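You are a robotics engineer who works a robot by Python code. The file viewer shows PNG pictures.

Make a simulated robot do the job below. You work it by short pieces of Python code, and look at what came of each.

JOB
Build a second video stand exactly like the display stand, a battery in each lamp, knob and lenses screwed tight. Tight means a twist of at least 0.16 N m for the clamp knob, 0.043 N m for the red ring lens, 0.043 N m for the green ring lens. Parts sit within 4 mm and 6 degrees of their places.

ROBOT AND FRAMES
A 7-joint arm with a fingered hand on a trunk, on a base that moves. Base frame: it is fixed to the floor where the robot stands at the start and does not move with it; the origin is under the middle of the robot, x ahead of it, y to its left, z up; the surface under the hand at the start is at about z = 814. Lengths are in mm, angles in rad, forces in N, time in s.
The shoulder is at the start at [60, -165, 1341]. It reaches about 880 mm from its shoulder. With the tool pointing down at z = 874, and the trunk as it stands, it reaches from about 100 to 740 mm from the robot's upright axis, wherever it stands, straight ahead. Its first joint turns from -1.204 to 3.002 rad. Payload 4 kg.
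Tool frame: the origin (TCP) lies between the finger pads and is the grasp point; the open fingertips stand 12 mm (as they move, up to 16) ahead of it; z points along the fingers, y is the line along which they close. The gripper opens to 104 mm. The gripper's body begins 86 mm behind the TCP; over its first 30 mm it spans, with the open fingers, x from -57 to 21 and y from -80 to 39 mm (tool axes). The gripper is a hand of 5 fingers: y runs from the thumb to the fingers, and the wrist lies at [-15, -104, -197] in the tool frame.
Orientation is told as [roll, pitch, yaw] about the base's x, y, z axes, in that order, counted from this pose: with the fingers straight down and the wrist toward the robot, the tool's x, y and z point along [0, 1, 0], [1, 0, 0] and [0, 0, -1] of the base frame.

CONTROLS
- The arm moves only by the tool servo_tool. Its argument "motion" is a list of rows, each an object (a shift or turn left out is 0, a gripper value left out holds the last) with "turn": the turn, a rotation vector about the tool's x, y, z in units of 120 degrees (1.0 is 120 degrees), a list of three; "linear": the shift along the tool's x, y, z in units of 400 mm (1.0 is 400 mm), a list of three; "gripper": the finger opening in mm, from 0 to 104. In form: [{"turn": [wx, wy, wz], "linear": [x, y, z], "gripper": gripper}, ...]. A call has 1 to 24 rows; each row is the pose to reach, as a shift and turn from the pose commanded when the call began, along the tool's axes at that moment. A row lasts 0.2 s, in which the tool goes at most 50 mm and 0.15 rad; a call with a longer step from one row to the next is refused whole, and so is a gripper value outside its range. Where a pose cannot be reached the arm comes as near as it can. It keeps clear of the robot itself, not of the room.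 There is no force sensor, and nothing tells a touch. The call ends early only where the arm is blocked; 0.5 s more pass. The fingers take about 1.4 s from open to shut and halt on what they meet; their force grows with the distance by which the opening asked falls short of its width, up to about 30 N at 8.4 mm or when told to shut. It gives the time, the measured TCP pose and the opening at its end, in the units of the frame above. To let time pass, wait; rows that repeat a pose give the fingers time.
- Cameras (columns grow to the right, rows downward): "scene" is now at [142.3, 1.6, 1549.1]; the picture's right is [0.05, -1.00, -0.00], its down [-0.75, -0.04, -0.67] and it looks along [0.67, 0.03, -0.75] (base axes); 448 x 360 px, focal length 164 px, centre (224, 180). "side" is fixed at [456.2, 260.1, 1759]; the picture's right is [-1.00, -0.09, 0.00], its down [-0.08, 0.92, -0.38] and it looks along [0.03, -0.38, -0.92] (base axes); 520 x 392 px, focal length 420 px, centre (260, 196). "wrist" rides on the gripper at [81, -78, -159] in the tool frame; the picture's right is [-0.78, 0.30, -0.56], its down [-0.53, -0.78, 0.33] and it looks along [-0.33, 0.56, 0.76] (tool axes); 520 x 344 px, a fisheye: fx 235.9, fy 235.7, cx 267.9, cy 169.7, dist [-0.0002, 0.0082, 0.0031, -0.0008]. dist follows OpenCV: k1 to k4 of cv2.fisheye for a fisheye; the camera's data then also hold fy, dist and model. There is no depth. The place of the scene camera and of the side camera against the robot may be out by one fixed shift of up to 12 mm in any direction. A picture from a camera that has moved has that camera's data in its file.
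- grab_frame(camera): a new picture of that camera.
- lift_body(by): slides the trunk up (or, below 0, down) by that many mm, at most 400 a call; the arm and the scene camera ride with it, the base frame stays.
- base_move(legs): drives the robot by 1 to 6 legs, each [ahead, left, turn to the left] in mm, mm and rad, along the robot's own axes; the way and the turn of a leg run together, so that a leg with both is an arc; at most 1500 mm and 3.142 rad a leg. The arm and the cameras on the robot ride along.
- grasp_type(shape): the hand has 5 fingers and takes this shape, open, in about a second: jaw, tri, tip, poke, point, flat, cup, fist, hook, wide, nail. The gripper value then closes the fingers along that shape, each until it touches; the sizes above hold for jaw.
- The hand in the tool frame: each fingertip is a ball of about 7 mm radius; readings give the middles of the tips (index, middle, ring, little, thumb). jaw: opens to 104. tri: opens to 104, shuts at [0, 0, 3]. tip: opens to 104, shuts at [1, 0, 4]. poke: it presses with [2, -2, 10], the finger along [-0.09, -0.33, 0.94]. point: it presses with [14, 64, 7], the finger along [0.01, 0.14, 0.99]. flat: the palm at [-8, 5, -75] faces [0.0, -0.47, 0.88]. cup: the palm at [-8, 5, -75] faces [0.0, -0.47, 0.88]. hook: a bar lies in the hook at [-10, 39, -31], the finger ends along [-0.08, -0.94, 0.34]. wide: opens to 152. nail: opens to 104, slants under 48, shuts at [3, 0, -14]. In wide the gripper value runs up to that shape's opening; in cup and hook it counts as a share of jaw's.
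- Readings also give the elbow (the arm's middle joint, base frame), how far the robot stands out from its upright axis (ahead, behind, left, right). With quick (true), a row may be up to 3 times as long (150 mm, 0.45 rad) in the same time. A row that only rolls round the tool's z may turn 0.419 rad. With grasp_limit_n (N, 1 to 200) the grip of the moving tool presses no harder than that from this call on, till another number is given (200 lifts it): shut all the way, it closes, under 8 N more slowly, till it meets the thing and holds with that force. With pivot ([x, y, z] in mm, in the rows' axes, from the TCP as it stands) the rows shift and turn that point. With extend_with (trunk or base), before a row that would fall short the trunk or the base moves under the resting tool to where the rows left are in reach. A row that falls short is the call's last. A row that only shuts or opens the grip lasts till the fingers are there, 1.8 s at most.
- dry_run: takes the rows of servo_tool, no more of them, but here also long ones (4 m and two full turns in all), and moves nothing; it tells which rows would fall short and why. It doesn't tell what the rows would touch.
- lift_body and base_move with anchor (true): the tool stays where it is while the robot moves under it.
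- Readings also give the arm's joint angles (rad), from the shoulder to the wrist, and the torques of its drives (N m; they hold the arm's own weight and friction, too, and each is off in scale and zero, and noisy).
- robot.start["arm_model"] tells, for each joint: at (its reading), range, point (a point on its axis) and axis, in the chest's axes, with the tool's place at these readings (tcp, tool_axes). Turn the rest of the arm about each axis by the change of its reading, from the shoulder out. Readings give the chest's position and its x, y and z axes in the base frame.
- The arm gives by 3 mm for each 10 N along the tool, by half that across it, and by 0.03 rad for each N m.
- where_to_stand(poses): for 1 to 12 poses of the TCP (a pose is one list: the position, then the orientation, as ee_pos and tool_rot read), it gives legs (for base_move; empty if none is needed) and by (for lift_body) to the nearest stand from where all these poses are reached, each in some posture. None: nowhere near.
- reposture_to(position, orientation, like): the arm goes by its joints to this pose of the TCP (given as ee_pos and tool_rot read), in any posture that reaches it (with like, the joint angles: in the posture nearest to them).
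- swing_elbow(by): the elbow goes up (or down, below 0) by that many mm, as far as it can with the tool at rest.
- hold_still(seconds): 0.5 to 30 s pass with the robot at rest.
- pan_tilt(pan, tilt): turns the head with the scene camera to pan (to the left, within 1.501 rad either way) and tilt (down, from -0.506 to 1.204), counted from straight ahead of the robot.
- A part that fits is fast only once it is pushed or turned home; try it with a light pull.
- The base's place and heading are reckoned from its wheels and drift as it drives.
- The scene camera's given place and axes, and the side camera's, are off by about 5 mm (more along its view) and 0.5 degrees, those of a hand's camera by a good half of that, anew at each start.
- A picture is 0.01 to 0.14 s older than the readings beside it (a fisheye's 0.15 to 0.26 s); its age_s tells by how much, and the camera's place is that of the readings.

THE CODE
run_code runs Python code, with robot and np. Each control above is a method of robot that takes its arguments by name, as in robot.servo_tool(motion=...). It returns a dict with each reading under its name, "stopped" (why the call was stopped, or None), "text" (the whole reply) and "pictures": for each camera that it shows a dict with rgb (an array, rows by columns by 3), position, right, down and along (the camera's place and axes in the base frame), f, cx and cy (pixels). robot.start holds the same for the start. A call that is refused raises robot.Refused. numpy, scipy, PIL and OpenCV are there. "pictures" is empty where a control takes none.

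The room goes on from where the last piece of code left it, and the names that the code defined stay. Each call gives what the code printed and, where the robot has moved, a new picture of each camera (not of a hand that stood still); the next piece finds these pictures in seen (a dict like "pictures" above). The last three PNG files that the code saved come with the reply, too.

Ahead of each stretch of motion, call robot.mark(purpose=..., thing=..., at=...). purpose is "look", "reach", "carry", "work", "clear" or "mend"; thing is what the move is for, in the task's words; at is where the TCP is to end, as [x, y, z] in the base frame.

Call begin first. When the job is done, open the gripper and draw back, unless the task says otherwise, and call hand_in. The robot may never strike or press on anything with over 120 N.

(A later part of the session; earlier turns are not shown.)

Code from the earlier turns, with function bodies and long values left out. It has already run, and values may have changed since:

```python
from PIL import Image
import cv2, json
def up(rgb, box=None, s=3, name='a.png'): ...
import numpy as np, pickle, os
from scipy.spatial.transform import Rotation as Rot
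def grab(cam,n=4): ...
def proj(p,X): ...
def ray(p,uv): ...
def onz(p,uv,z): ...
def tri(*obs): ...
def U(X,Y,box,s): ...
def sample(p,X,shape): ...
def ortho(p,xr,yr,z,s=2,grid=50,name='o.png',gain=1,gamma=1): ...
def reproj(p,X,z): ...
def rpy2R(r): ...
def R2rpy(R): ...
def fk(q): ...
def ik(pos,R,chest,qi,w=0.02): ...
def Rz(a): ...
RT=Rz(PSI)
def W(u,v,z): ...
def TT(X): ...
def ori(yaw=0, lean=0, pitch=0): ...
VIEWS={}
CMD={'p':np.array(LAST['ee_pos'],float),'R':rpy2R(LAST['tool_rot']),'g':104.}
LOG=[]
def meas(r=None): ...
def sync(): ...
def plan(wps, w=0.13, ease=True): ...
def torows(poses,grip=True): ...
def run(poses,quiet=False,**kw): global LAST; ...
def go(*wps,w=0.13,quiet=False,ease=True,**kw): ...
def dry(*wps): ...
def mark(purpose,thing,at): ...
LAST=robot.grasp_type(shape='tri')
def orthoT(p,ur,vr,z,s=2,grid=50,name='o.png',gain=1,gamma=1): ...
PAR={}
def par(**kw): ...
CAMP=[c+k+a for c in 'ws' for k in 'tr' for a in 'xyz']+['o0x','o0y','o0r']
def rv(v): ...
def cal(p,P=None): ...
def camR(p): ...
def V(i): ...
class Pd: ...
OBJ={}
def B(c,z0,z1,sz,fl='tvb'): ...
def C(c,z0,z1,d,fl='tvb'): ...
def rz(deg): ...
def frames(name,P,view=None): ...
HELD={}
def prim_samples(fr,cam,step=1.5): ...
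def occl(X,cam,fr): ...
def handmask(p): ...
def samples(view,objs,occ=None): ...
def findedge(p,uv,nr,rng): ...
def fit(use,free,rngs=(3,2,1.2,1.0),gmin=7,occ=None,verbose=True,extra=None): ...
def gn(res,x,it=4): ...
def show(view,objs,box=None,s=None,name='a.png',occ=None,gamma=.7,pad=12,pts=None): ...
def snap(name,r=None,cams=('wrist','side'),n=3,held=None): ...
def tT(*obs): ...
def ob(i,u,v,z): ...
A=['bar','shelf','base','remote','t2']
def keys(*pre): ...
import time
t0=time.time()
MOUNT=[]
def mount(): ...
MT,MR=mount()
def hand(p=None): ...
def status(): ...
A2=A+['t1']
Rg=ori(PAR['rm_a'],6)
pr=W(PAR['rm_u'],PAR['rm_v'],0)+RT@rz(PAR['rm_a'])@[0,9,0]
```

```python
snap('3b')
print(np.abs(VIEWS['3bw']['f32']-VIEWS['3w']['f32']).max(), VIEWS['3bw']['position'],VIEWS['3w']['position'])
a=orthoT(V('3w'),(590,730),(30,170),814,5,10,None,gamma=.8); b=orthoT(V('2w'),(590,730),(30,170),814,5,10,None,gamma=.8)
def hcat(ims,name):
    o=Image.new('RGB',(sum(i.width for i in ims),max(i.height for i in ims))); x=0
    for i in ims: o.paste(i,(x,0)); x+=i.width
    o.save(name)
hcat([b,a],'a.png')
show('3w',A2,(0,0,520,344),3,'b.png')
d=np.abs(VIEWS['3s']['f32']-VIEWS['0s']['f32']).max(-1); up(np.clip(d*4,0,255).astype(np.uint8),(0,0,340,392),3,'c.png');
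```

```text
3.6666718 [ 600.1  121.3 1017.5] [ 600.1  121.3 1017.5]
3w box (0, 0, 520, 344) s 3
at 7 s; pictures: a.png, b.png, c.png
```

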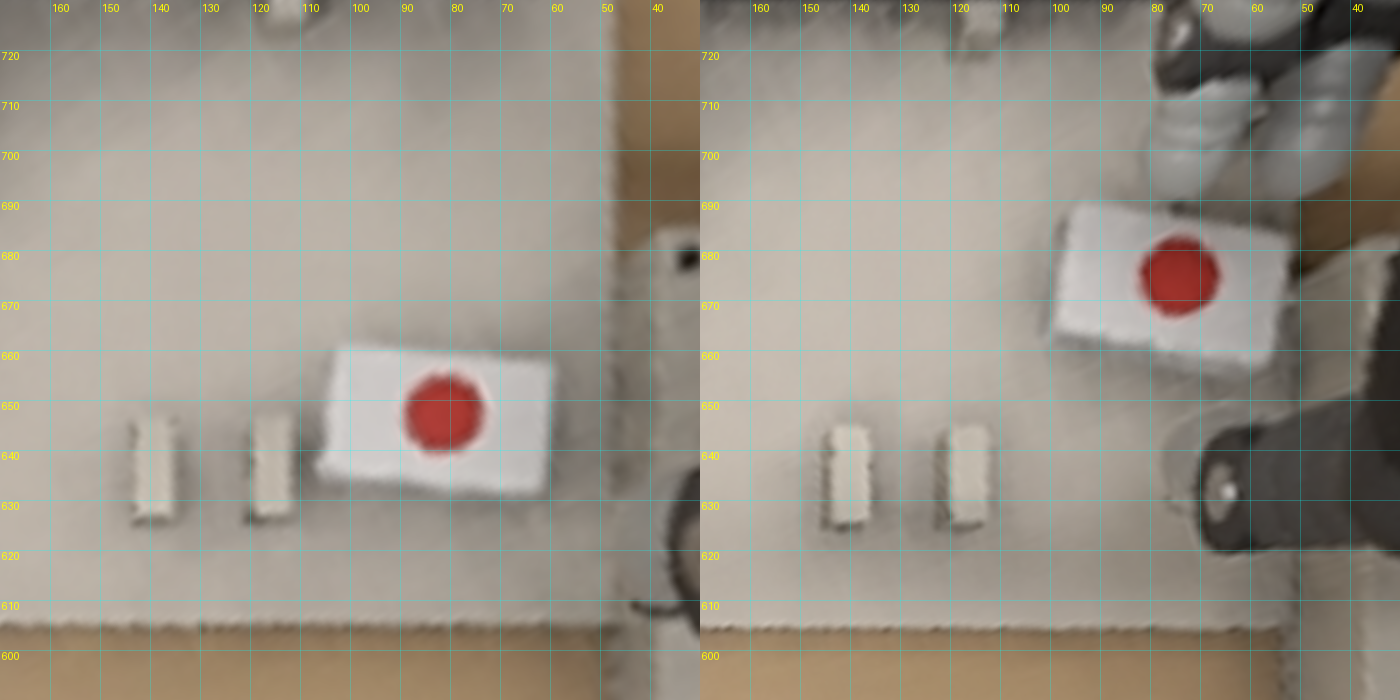

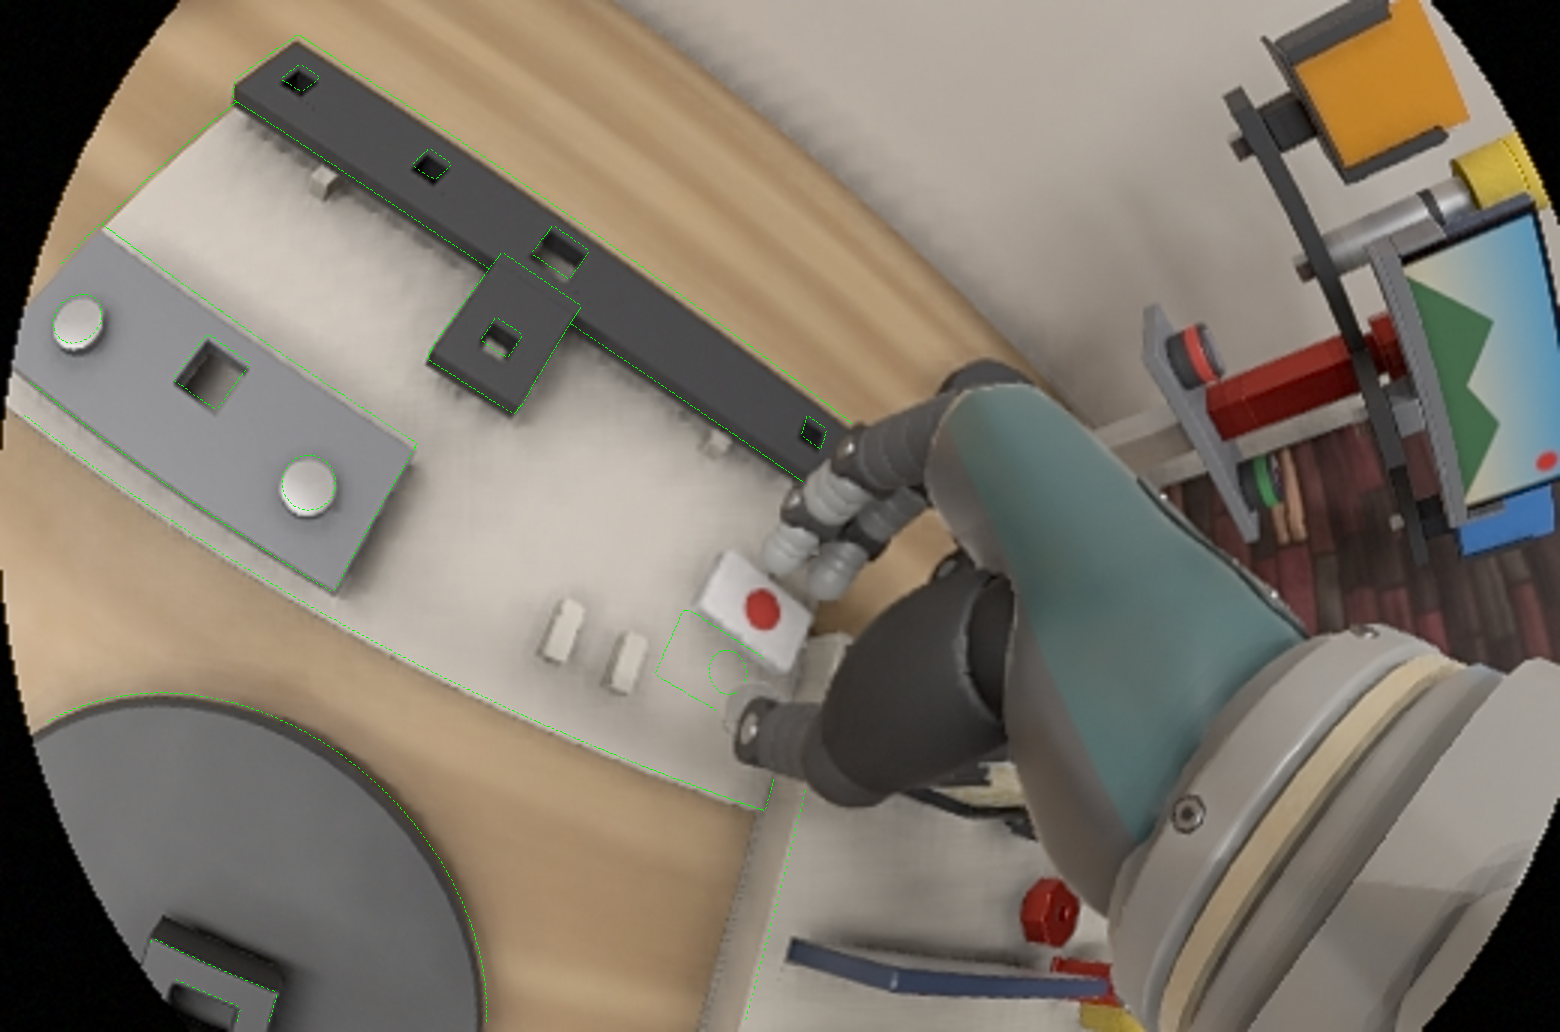

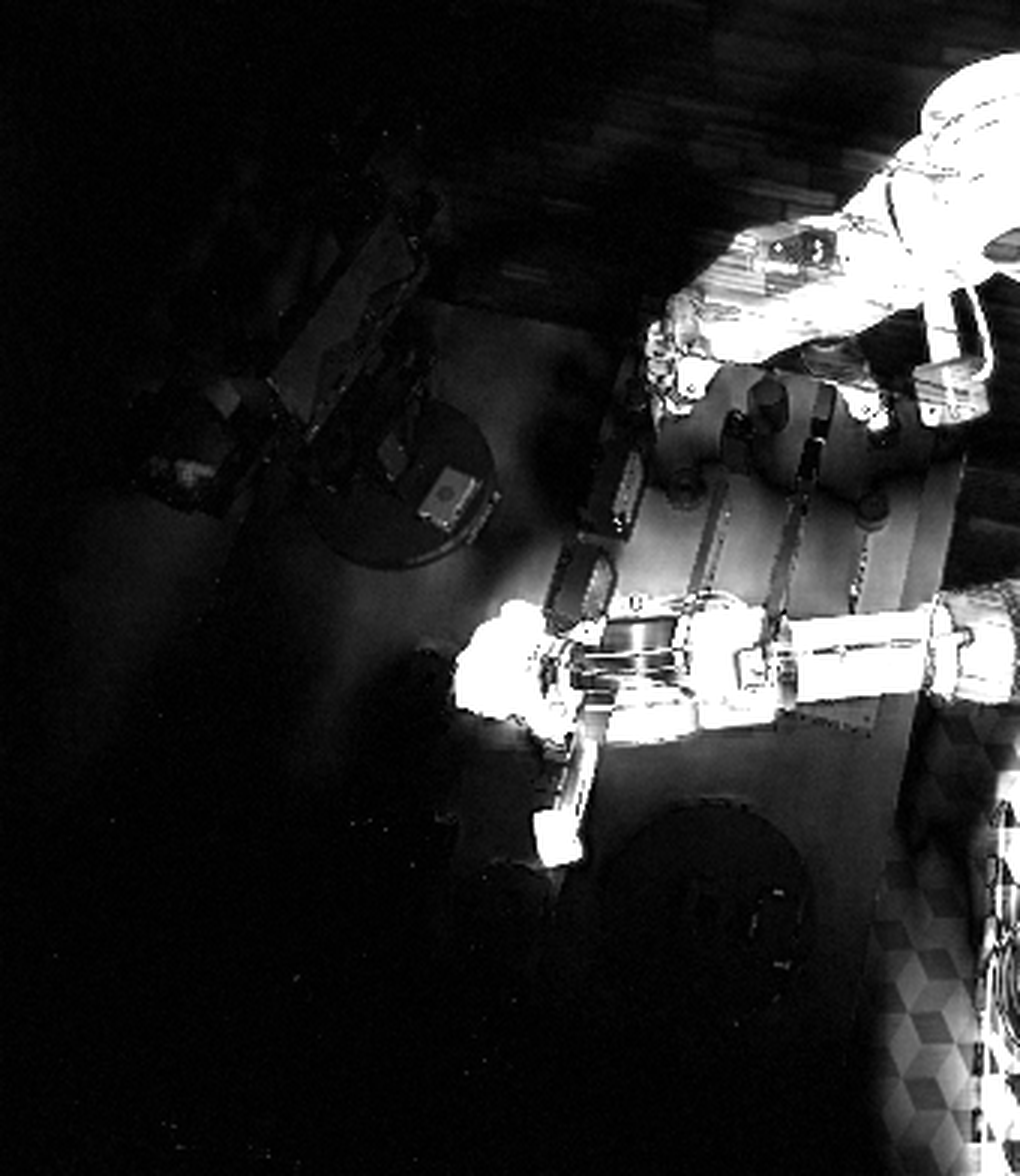

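```python
def vp(i): return [i+k+a for k in 'tr' for a in 'xyz']
def prep(i):
    p=VIEWS[i]
    if p['name']!='wrist' or p.get('prepped'): return
    R1=camR(p); R2=p['eeR']@MR; R=Rot.from_matrix([R1,R2]).mean().as_matrix(); Rh=R@MR.T
    p['raw']=(p['position'].copy(),R1); p['position']=(p['position']+p['ee']+Rh@MT)/2; p['_R']=R; p['prepped']=True
    for k in vp(i): par(**{k:(0,.5 if k[-2]=='t' else .1)})
def cal(p,P=None):
    P=P or PAR; c={'wrist':'w','side':'s','scene':'c'}[p['name']]
    if '_R' not in p: p['_R']=camR(p)
    R=p['_R']; q=dict(p); i=p['id']
    t=np.array([P[c+'t'+a]+P.get(i+'t'+a,0) for a in 'xyz']); r=np.array([P[c+'r'+a]+P.get(i+'r'+a,0) for a in 'xyz'])
    pos=p['position']+R@t; R=R@rv(np.radians(r))
    if i in('0w','0c'):
        Q=rv([0,0,np.radians(P['o0r'])]); pos=Q@(pos-[500,0,0])+[500+P['o0x'],P['o0y'],0]; R=Q@R
    q['position']=pos; q['right'],q['down'],q['along']=R.T; q['_R']=R; return q
def vhand(i,P=None):
    P=P or PAR; c=cal(VIEWS[i],P); Rn=c['_R']@rv(np.radians([P['wr'+a] for a in 'xyz'])).T
    pn=c['position']-Rn@np.array([P['wt'+a] for a in 'xyz']); Rh=Rn@MR.T
    return pn-Rh@MT,Rh
def herr(i):
    h,R=vhand(i); c=VIEWS[i]['cmd']; return TT(h-c['p']),np.degrees(TT(Rot.from_matrix(R@c['R'].T).as_rotvec()))
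MT,MR=mount(); print(MT)
for i in('0w','1w','2w','3w'): prep(i)
_snap=snap
def snap(name,cams=('wrist','side'),n=3,held=None):
    _snap(name,None,cams,n,held)
    if 'wrist' in cams: prep(name+'w')
S=['bar','shelf','base','t2','t1']
fit({'3w':S},vp('3w'),rngs=(4,3,2,1))
fit({v:S for v in('0w','1w','2w','3w','0s')},keys('bar','sh','b','t2','t1')+CAMP+sum([vp(v) for v in('0w','1w','2w','3w')],[]),rngs=(1.5,1))
par(rm_u=673.5,rm_v=76,rm_a=-8.5,rm_z=(PAR['rm_z'],1.),rm_T=(10,1),rm_L=(44,.7),rm_W=(26,.7),rm_d=(15.2,.3),rm_oz=(1,.5),rm_o=(0,.3))
fit({'3w':['remote']},keys('rm'),rngs=(3,2,1))
print(herr('3w'))
show('3w',S+['remote'],(170,130,330,280),8,'a.png');
```

```text
[  81.47  -77.09 -159.22]
3wtx=0.82(0.18) 3wty=-1.12(0.19) 3wtz=-1.15(0.12) 3wrx=0.16(0.04) 3wry=0.01(0.05) 3wrz=-0.01(0.03)
{'3w': (1265, 0.13)}
bar_u=748.82(1.81) bar_v=200.51(1.85) bar_z=822.57(2.03) bar_a=-0.29(0.24) bar_L=278.29(0.88) bar_W=33.78(0.18) bar_T=9.50(0.25) bar_tab=59.72(0.25) bar_h=10.59(0.12) bar_H=16.46(0.24) bar_l=121.42(0.35) bar_m=57.84(0.22) bar_c=43.84(0.21) sh_u=645.28(1.85) sh_v=270.40(1.75) sh_z=819.69(2.02) sh_a=-1.31(0.24) sh_L=128.79(0.50) sh_W=48.32(0.32) sh_T=7.34(1.04) sh_o=7.81(0.17) sh_H=16.93(0.16) sh_s=43.91(0.15) sh_so=11.96(0.17) sh_d=15.40(0.11) sh_sh=4.13(0.35) b_u=493.94(1.74) b_v=201.55(1.59) b_z=810.87(2.02) b_a=-1.18(0.26) b_D=159.49(0.42) b_S=32.47(0.16) b_sh=22.60(0.56) b_H=17.41(0.16) b_fo=49.79(0.16) b_fL=51.34(0.28) b_fW=33.48(0.23) b_fh=8.70(0.64) t2_u=689.64(1.79) t2_v=193.59(1.75) t2_z=802.37(2.03) t2_L=303.38(0.85) t2_W=166.57(0.62) t2_a=-0.36(0.24) t1_u=540.22(1.83) t1_v=-103.06(1.57) t1_z=821.61(2.00) t1_L=290.68(0.86) t1_W=274.86(0.77) t1_a=-0.28(0.25) b_ft=2.37(0.13) wtx=2.99(1.38) wty=0.91(1.38) wtz=-0.58(2.21) wrx=-0.27(0.15) wry=-0.10(0.11) wrz=0.21(0.19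) stx=-5.31(3.76) sty=-1.63(3.14) stz=4.46(2.89) srx=-0.30(0.18) sry=0.56(0.21) srz=0.11(0.23) o0x=-3.10(1.12) o0y=3.13(1.10) o0r=0.07(0.12) 0wtx=-0.00(0.48) 0wty=-0.01(0.49) 0wtz=-0.11(0.45) 0wrx=-0.04(0.08) 0wry=-0.00(0.08) 0wrz=-0.03(0.09) 1wtx=-0.19(0.45) 1wty=0.22(0.46) 1wtz=-0.05(0.44) 1wrx=-0.07(0.07) 1wry=-0.03(0.07) 1wrz=0.01(0.07) 2wtx=-0.27(0.37) 2wty=0.13(0.38) 2wtz=0.32(0.33) 2wrx=0.01(0.06) 2wry=0.01(0.07) 2wrz=0.03(0.06) 3wtx=0.43(0.41) 3wty=-0.41(0.40) 3wtz=-0.18(0.42) 3wrx=0.07(0.07) 3wry=0.02(0.07) 3wrz=-0.01(0.07)
{'0w': (1037, 0.09), '1w': (1077, 0.11), '2w': (1385, 0.1), '3w': (1272, 0.08), '0s': (1229, 0.1)}
rm_u=673.65(0.50) rm_v=73.99(0.65) rm_z=814.67(0.96) rm_a=-9.78(0.97) rm_L=43.88(0.58) rm_W=25.44(0.42) rm_T=9.85(0.72) rm_d=15.42(0.21) rm_o=0.04(0.26) rm_oz=1.31(0.39)
{'3w': (85, 0.13)}
(array([-1.62, -0.41,  0.18]), array([-0.04,  0.23,  0.03]))
3w box (170, 130, 330, 280) s 8
at 7 s; pictures: a.png
```

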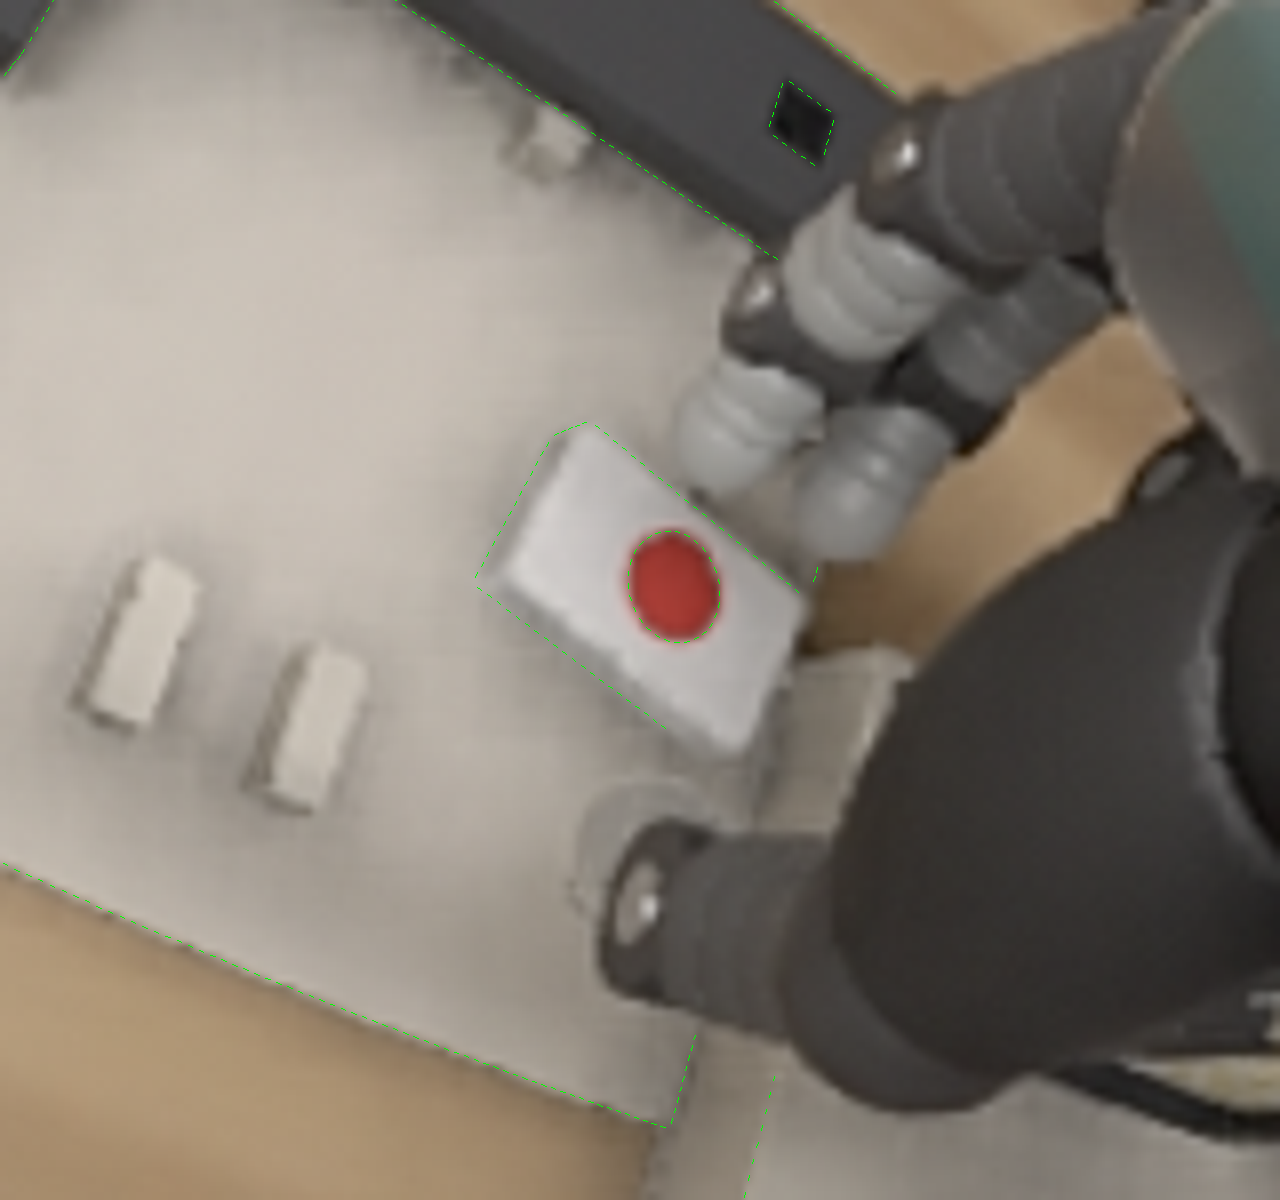

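```python
BIAS=[np.zeros(3),np.eye(3)]
def setbias(i):
    h,R=vhand(i); c=VIEWS[i]['cmd']; BIAS[0]=h-c['p']; BIAS[1]=R@c['R'].T
def aim(p=None,R=None,**kw):
    d=dict(kw)
    if p is not None: d['p']=np.asarray(p,float)-BIAS[0]
    if R is not None: d['R']=BIAS[1].T@R
    return d
import io,contextlib
def reg(name,objs=None,held=None,rngs=(4,2.5,1.5,1),bias=False,occ=None):
    snap(name,held=held); i=name+'w'
    buf=io.StringIO()
    with contextlib.redirect_stdout(buf): fit({i:objs or S},vp(i),rngs=rngs,occ=occ)
    h,R=vhand(i); print(name,'hand',TT(h),'err',*herr(i),'corr',np.array([PAR[k] for k in vp(i)]),buf.getvalue().splitlines()[-1])
    if bias: setbias(i)
setbias('3w')
Rg=ori(PAR['rm_a'],6)
pr=W(PAR['rm_u'],PAR['rm_v'],0)+RT@rz(PAR['rm_a'])@[0,9,0]
mark('reach','remote',pr+[0,0,814])
go(aim(pr+[0,0,840],Rg,b=12),aim(pr+[0,0,822],Rg),aim(pr+[0,0,813.5],Rg,v=5))
reg('4'); print(LAST['fingertips'])
show('4w',S+['remote'],(170,130,330,280),8,'a.png');
```

```text
t 8.5 T [676.25  84.71 817.63] err [-0.55  1.45  4.31] [ 0.2  -0.45 -0.13] ee-err [-2.56  0.72  4.58] open 39.9 tq [13.85, 0.9, 0.56, 3.66, 0.02, 0.13, 0.04] 
4 hand [674.78  84.4  817.64] err [-2.02  1.14  4.32] [ 0.19 -0.27 -0.08] corr [-0.08  0.02 -0.09 -0.12 -0.02 -0.06] {'4w': (1118, 0.12)}
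[[7.8, 27.0, 4.2], [-9.1, 27.7, 4.2], [-25.2, -7.5, -54.2], [-36.0, -7.1, -62.2], [-0.3, -29.0, 3.2]]
4w box (170, 130, 330, 280) s 8
at 8 s; pictures: scene, wrist, side, a.png
```

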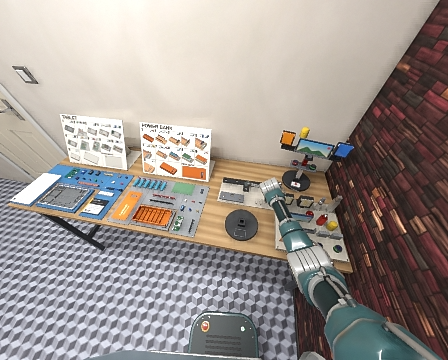

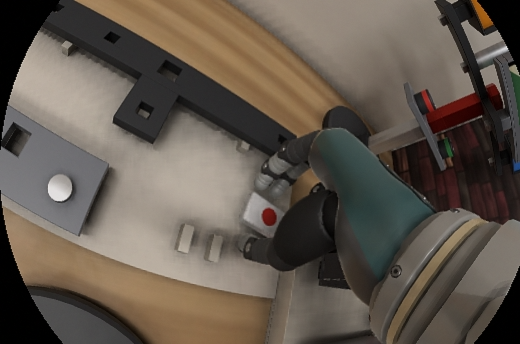

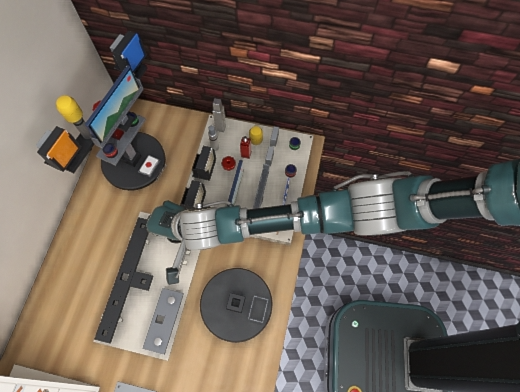

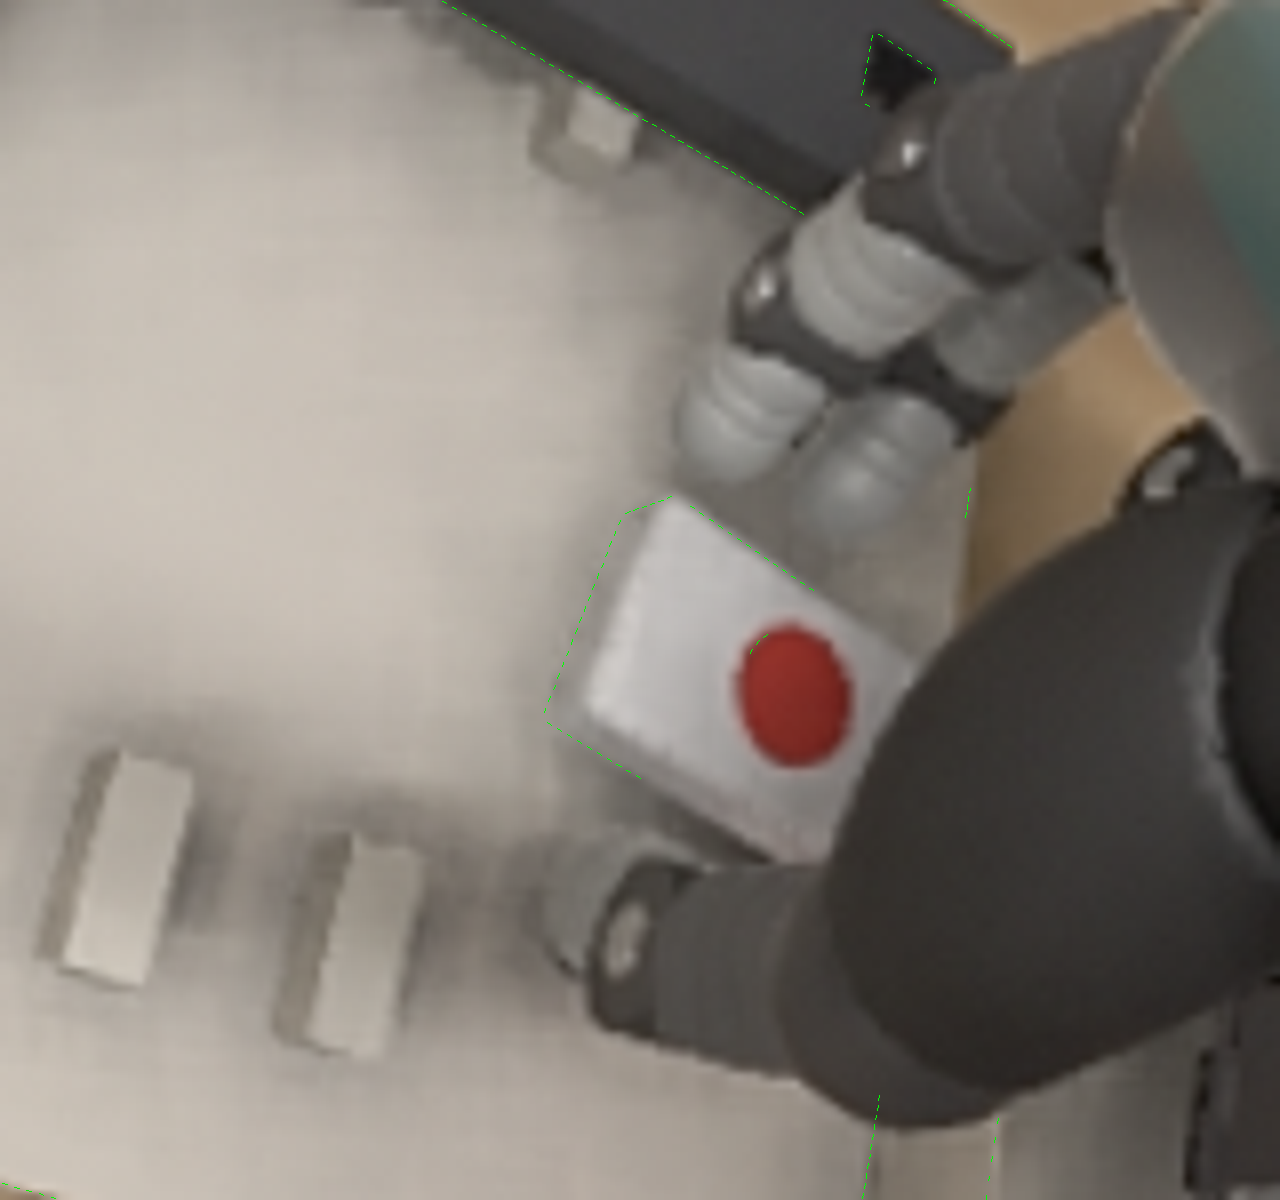

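```python
print(VIEWS['3w']['tips'])
mark('reach','remote',CMD['p']+[0,0,4])
go(dict(p=CMD['p']+[0,0,3.8],g=36))
go(dict(g=0),ease=False,grasp_limit_n=10) if False else run([(CMD['p'],CMD['R'],0.)],grasp_limit_n=10)
print(LAST['fingertips'])
reg('5')
show('5w',S+['remote'],(170,130,330,280),8,'a.png');
```

```text
[[7.8, 27.0, 4.2], [-9.1, 27.7, 4.2], [-25.2, -7.5, -54.2], [-36.0, -7.1, -62.2], [0.4, -28.0, 3.4]]
t 9.2 T [676.1   84.42 816.65] err [-0.7   1.16 -0.47] [ 0.19  0.01 -0.03] ee-err [-3.04  0.55  0.78] open 33.3 tq [17.14, 2.31, 1.3, 6.41, -0.19, 0.49, 0.0] 
t 10.5 T [675.99  84.5  817.03] err [-0.81  1.24 -0.09] [ 0.18  0.06 -0.02] ee-err [-1.48  1.67  0.08] open 23.5 tq [17.1, 1.74, 1.19, 6.1, -0.25, 0.46, 0.03] 
[[9.3, 19.3, 3.6], [-9.5, 18.7, 4.4], [-24.5, -7.0, -59.7], [-36.4, -6.7, -65.6], [0.0, -18.5, 3.8]]
5 hand [674.53  84.35 817.77] err [-2.27  1.09  0.65] [ 0.15  0.13 -0.03] corr [ 0.45  0.79 -0.8  -0.03  0.03  0.01] {'5w': (1121, 0.1)}
5w box (170, 130, 330, 280) s 8
at 10 s; pictures: scene, wrist, side, a.png
```

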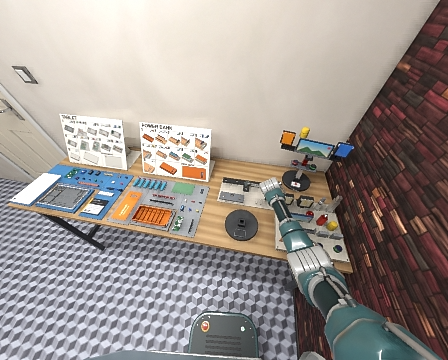

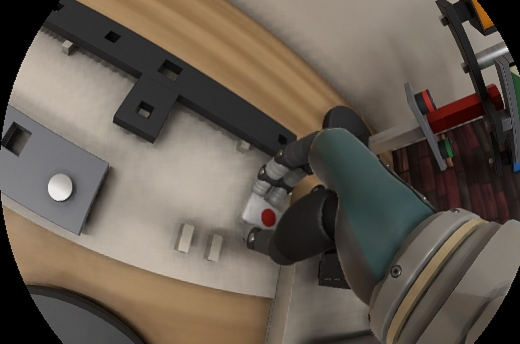

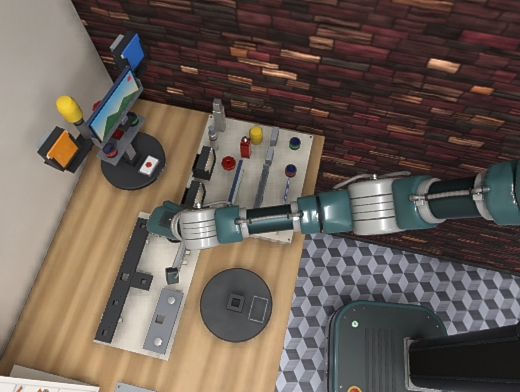

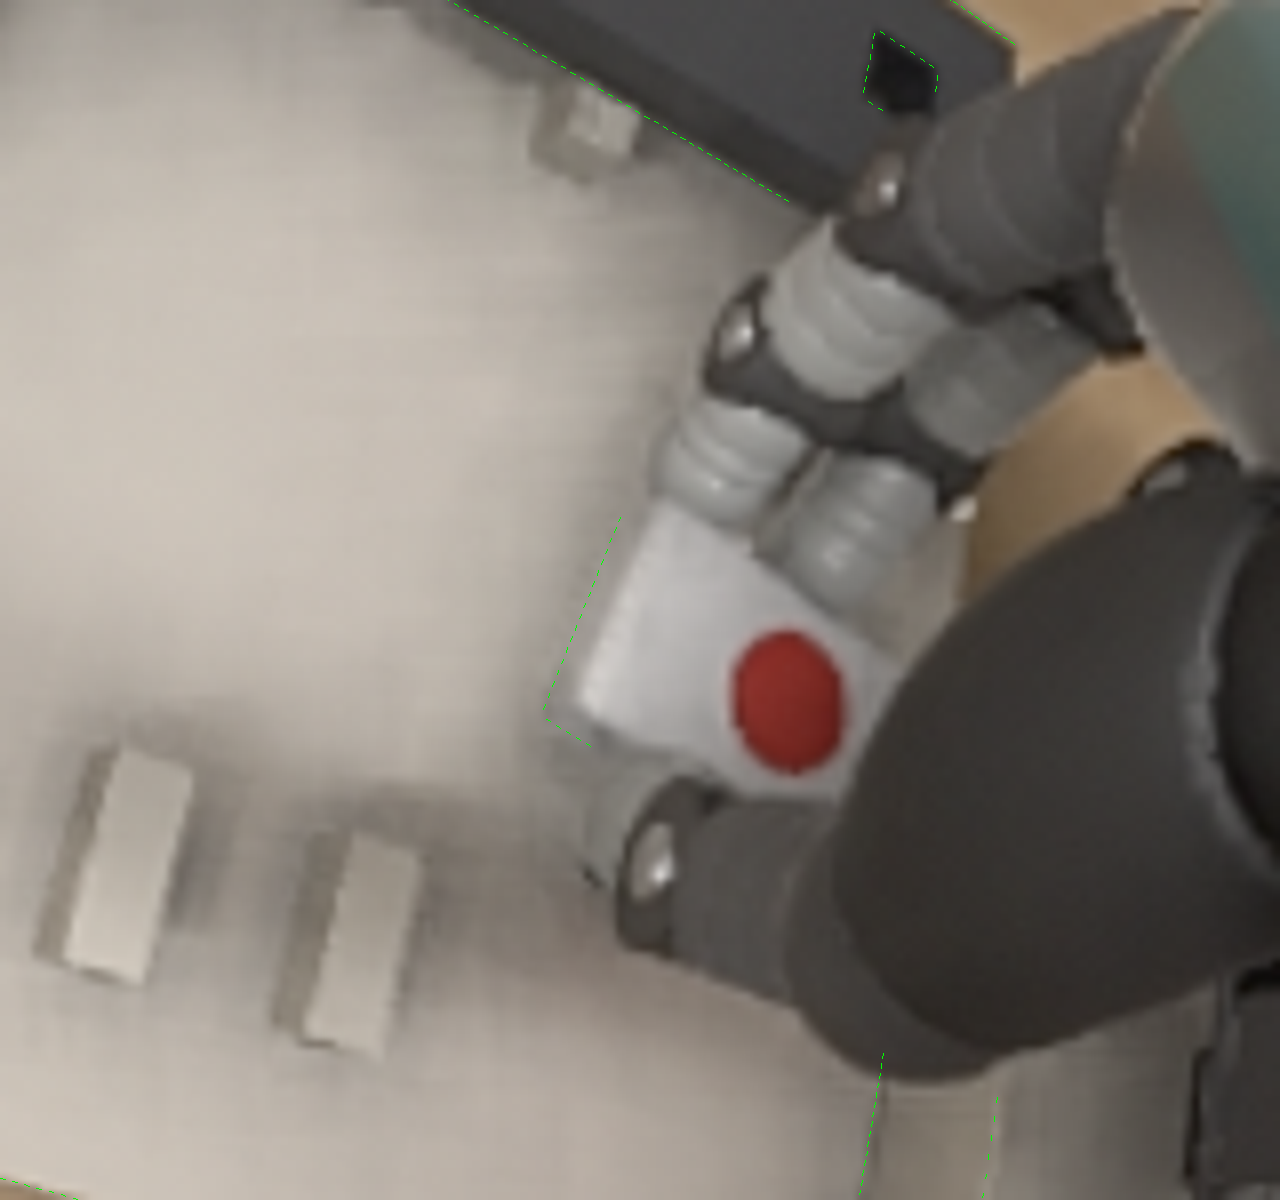

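```python
H={}
HK=['h_x','h_y','h_z','h_a','h_b','h_c']
def held_pose(P,hp,hR):
    o=H['o']+np.array([P['h_x'],P['h_y'],P['h_z']]); R=H['R']@rv(np.radians([P['h_a'],P['h_b'],P['h_c']]))
    return RT.T@(hp+hR@o),RT.T@hR@R
def attach(name,view,st=(.5,1.5,.5),sr=(1.5,1.5,1.5),pose=None):
    o,R=pose or OBJ[name](Pd(PAR))[:2]; hp,hR=vhand(view)
    H.update(name=name,o=hR.T@(RT@np.array(o,float)-hp),R=hR.T@RT@R)
    for k,s in zip(HK,list(st)+list(sr)): par(**{k:(0,s)})
    HELD.clear(); HELD[name]=lambda P,v: held_pose(P.__dict__,*vhand(v['wv'],P.__dict__))
    print('in hand',H['o'])
def where(view):
    o,R=held_pose(PAR,*vhand(view)); print('held at',o,'rot',np.degrees(Rot.from_matrix(R).as_rotvec())); return o,R
def hand_for(o,R):
    # hand pose (base frame) that puts the held part at o,R (table frame)
    ho=H['o']+np.array([PAR[k] for k in HK[:3]]); hR=H['R']@rv(np.radians([PAR[k] for k in HK[3:]]))
    Rh=RT@R@hR.T; return RT@np.array(o,float)-Rh@ho,Rh
def put(o,R,**kw): return aim(*hand_for(o,R),**kw)
attach('remote','5w',st=(1,1.5,.5))
fr=np.array([PAR['b_u'],PAR['b_v'],0])+rz(PAR['b_a'])@[-PAR['b_fo'],0,0]; Rb=rz(PAR['b_a'])
mark('carry','remote',hand_for(fr+[0,0,829],Rb)[0])
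p0=CMD['p'].copy()
go(dict(p=p0+[0,0,12],v=8),dict(p=p0+W(-10,25,65),b=30),put(fr+[20,-20,880],Rb,b=30),put(fr+[0,0,842],Rb))
reg('6',['base','t2','shelf','t1','bar'],held='remote',occ=['remote'])
fit({'6w':['remote']},HK); where('6w')
show('6w',S+['remote'],(150,130,330,310),7,'a.png');
```

```text
in hand [-9.99  0.91  4.13]
t 13.6 T [442.23 213.   844.29] err [-2.85 -0.35 -0.63] [-0.03  0.38  0.04] ee-err [-2.43 -0.11 -0.22] open 23.5 tq [9.33, -0.47, 1.06, 6.61, -0.47, 0.4, 0.05] 
6 hand [442.73 214.64 844.45] err [-2.36  1.29 -0.47] [0.15 0.33 0.03] corr [-0.78 -0.76 -0.5   0.09 -0.02  0.09] {'6w': (977, 0.22)}
h_x=-0.23(0.22) h_y=-0.96(0.39) h_z=0.05(0.48) h_a=-0.08(1.47) h_b=-0.04(1.34) h_c=-0.57(0.92)
{'6w': (27, 0.1)}
held at [442.44 204.07 841.29] rot [ 0.1   0.06 -1.76]
6w box (150, 130, 330, 310) s 7
at 14 s; pictures: scene, wrist, side, a.png
```

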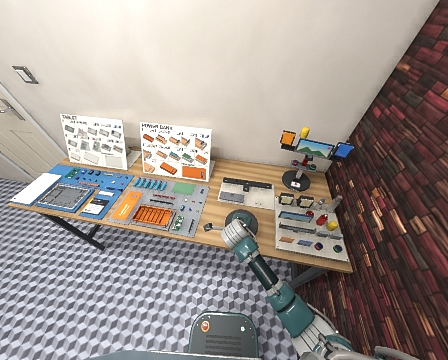

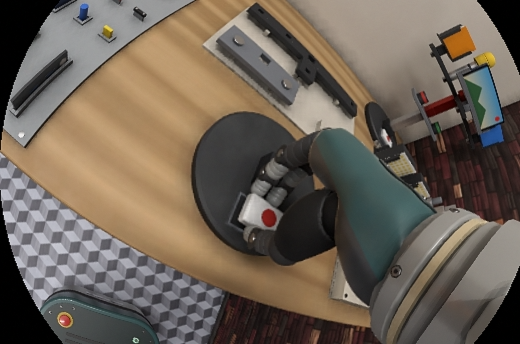

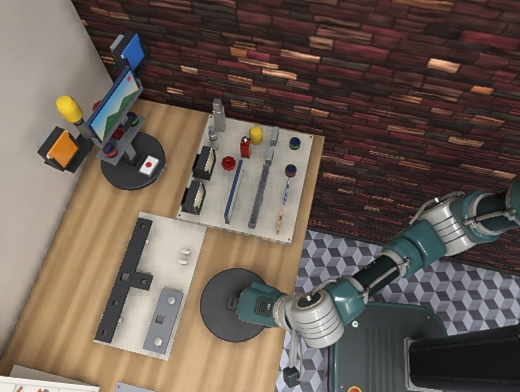

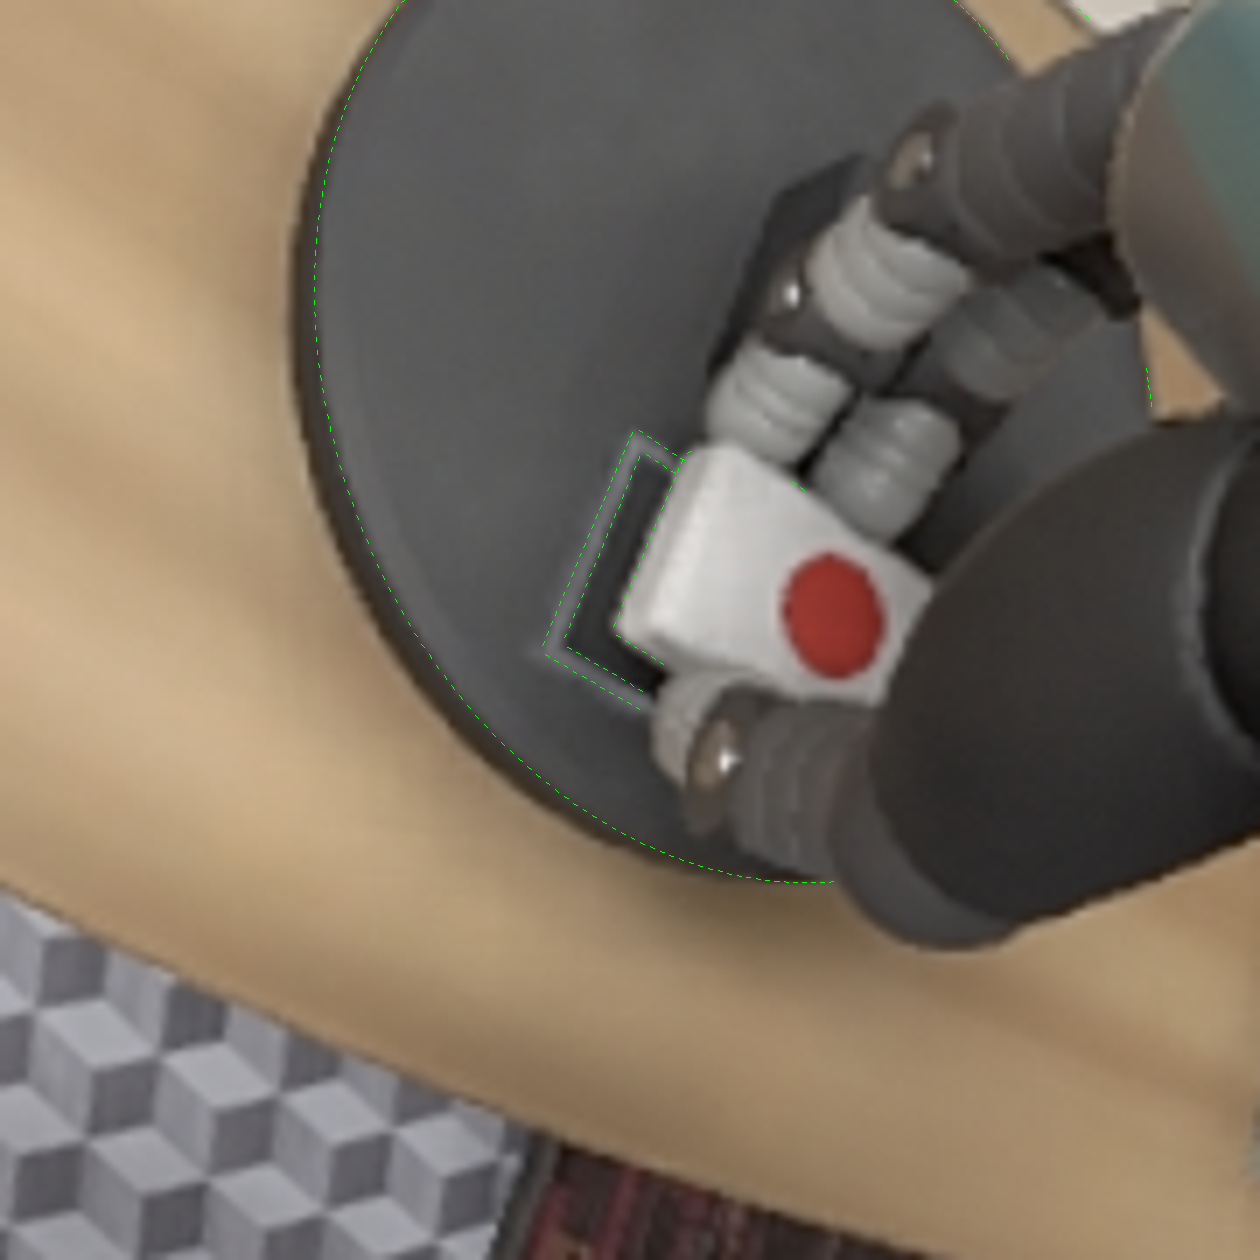

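```python
def handmask(p):
    p=VIEWS[p['id']]
    if '_mask' in p: return p['_mask']
    h,w=p['rgb'].shape[:2]; m=np.zeros((h,w),np.uint8)
    if p['name']=='wrist':
        cv2.fillPoly(m,[np.array([(307,150),(312,130),(330,124),(350,128),(440,208),(520,215),(520,344),(372,344),(366,305),(340,270),(330,200),(312,180)])],1)
        yy,xx=np.mgrid[:h,:w]; m[np.hypot(xx-268,yy-170)>262]=1
        tips=p.get('tips')
        if tips is not None:
            c0=dict(p); c0['position']=MT; c0['_R']=MR
            uv=proj(c0,np.array(tips))+(-3.5,-1.5)
            I=lambda x:tuple(int(round(a)) for a in x)
            for j,base in((0,(318,142)),(1,(325,160)),(2,(330,175)),(3,(335,185))):
                if j>=2 and tips[j][2]<-40: continue
                mid=(uv[j]+base)/2+np.array([-6,-6])*min(1,np.linalg.norm(uv[j]-base)/50)
                cv2.line(m,I(uv[j]),I(mid),1,17); cv2.line(m,I(mid),base,1,26)
            th=uv[4]; k=np.clip((th[1]-232)/50,0,1.2)
            cv2.circle(m,I(th+(-2,0)),13,1,-1)
            pl=[th+(0,-9),th+(24,-7)+k*np.array([0,-4]),(283,212+k*10),(294,200),(312,187),(335,185),(340,262),(305,258+k*22),(288,269+k*14),th+(24,24-k*8),th+(-2,15)]
            cv2.fillPoly(m,[np.array([I(x) for x in pl])],1)
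    for poly in p.get('excl',[]): cv2.fillPoly(m,[np.array(poly,np.int32)],1)
    m[:3]=m[-3:]=1; m[:,:3]=m[:,-3:]=1
    p['_mask']=m; return m
def showmask(i,box=(210,110,370,310),s=4):
    p=VIEWS[i]; m=handmask(p); a=(255*(p['f32']/255)**.7).astype(np.uint8); a[...,0][m>0]=np.minimum(255,a[...,0][m>0].astype(int)+60)
    return Image.fromarray(a).crop(box).resize(((box[2]-box[0])*s,(box[3]-box[1])*s),Image.BICUBIC)
for v in VIEWS.values(): v.pop('_mask',None)
hcat([showmask(i,s=3) for i in('6w','4w','2w')],'b.png')
par(b_T=(9,3))
OBJ['base']=lambda P:((P.b_u,P.b_v,P.b_z),rz(P.b_a),[C((0,0),-P.b_T,0,P.b_D,'tbs'),B((0,0),0,P.b_sh,(P.b_S,)*2,'t'),B((0,0),P.b_sh-1,P.b_sh,(P.b_H,)*2,'th'),B((-P.b_fo,0),P.b_fh-1,P.b_fh,(P.b_fW,P.b_fL),'th'),B((-P.b_fo,0),P.b_fh-1,P.b_fh,(P.b_fW-2*P.b_ft,P.b_fL-2*P.b_ft),'th')])
WV=['0w','1w','2w','3w','4w','6w']
par(wtz=(-2.5,2))
VIEWS['6s']['excl']=[[(235,255),(520,190),(520,392),(235,392)]]
use={v:S for v in WV+['0s']}
fit(use,keys('bar','sh','b','t2','t1')+CAMP+sum([vp(v) for v in WV],[]),rngs=(3,1.5,1),occ={'6w':['remote']})
fit({'6w':['remote']},HK); where('6w'); print(herr('3w'),herr('6w'))
show('6w',S+['remote'],(180,0,380,290),4,'a.png');
```

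```text
bar_u=748.19(1.48) bar_v=201.75(1.53) bar_z=824.35(1.62) bar_a=0.01(0.14) bar_L=278.31(0.68) bar_W=33.74(0.13) bar_T=9.71(0.17) bar_tab=59.82(0.18) bar_h=10.60(0.09) bar_H=16.52(0.17) bar_l=121.48(0.26) bar_m=57.84(0.17) bar_c=43.91(0.16) sh_u=643.98(1.47) sh_v=270.85(1.50) sh_z=822.00(1.60) sh_a=-1.01(0.15) sh_L=129.46(0.32) sh_W=48.21(0.15) sh_T=6.91(0.44) sh_o=7.89(0.09) sh_H=16.83(0.10) sh_s=43.78(0.10) sh_so=11.94(0.11) sh_d=15.36(0.08) sh_sh=4.17(0.21) b_u=493.28(1.41) b_v=201.46(1.39) b_z=813.16(1.61) b_a=-0.91(0.16) b_D=159.18(0.30) b_S=32.43(0.15) b_sh=22.11(0.40) b_H=17.39(0.16) b_fo=49.90(0.12) b_fL=51.30(0.23) b_fW=33.44(0.18) b_fh=7.55(0.39) t2_u=689.01(1.47) t2_v=194.50(1.49) t2_z=803.87(1.61) t2_L=303.64(0.59) t2_W=166.80(0.54) t2_a=-0.05(0.14) t1_u=541.21(1.44) t1_v=-103.14(1.36) t1_z=823.09(1.61) t1_L=291.06(0.73) t1_W=274.99(0.56) t1_a=-0.01(0.16) b_ft=2.27(0.10) b_T=11.13(0.64) wtx=3.41(1.35) wty=1.06(1.35) wtz=-2.56(1.62) wrx=-0.08(0.10) wry=-0.16(0.07) wrz=0.03(0.11) stx=-2.82(3.50) sty=-1.28(2.99) stz=2.91(2.27) srx=-0.24(0.17) sry=0.39(0.19) srz=-0.14(0.14) o0x=-2.22(0.96) o0y=2.30(0.99) o0r=0.10(0.11) 0wtx=0.01(0.47) 0wty=-0.01(0.49) 0wtz=-0.09(0.45) 0wrx=-0.05(0.08) 0wry=-0.02(0.08) 0wrz=-0.03(0.09) 1wtx=-0.04(0.44) 1wty=0.40(0.43) 1wtz=0.09(0.39) 1wrx=-0.10(0.06) 1wry=-0.01(0.06) 1wrz=-0.03(0.06) 2wtx=-0.34(0.34) 2wty=0.11(0.35) 2wtz=0.43(0.29) 2wrx=0.04(0.06) 2wry=0.02(0.06) 2wrz=0.02(0.05) 3wtx=0.54(0.30) 3wty=-0.31(0.31) 3wtz=-0.07(0.29) 3wrx=0.12(0.06) 3wry=0.03(0.06) 3wrz=0.00(0.05) 4wtx=0.14(0.33) 4wty=-0.01(0.34) 4wtz=-0.12(0.34) 4wrx=-0.07(0.06) 4wry=-0.04(0.07) 4wrz=-0.05(0.06) 6wtx=-0.29(0.40) 6wty=-0.24(0.42) 6wtz=-0.25(0.33) 6wrx=0.06(0.06) 6wry=0.01(0.07) 6wrz=0.10(0.06)
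{'0w': (1053, 0.09), '1w': (1084, 0.11), '2w': (1388, 0.1), '3w': (1302, 0.08), '4w': (1152, 0.1), '6w': (995, 0.12), '0s': (1231, 0.11)}
h_x=-0.21(0.22) h_y=-0.77(0.26) h_z=-0.05(0.45) h_a=-0.80(1.15) h_b=-0.43(1.08) h_c=-0.66(0.70)
{'6w': (63, 0.13)}
held at [442.44 203.24 841.41] rot [-0.65 -0.32 -1.88]
(array([-1.45, -0.55,  0.2 ]), array([-0.03,  0.18,  0.05])) (array([-2.56,  0.44, -0.45]), array([ 0.12,  0.33, -0.01]))
6w box (180, 0, 380, 290) s 4
at 14 s; pictures: b.png, a.png
```

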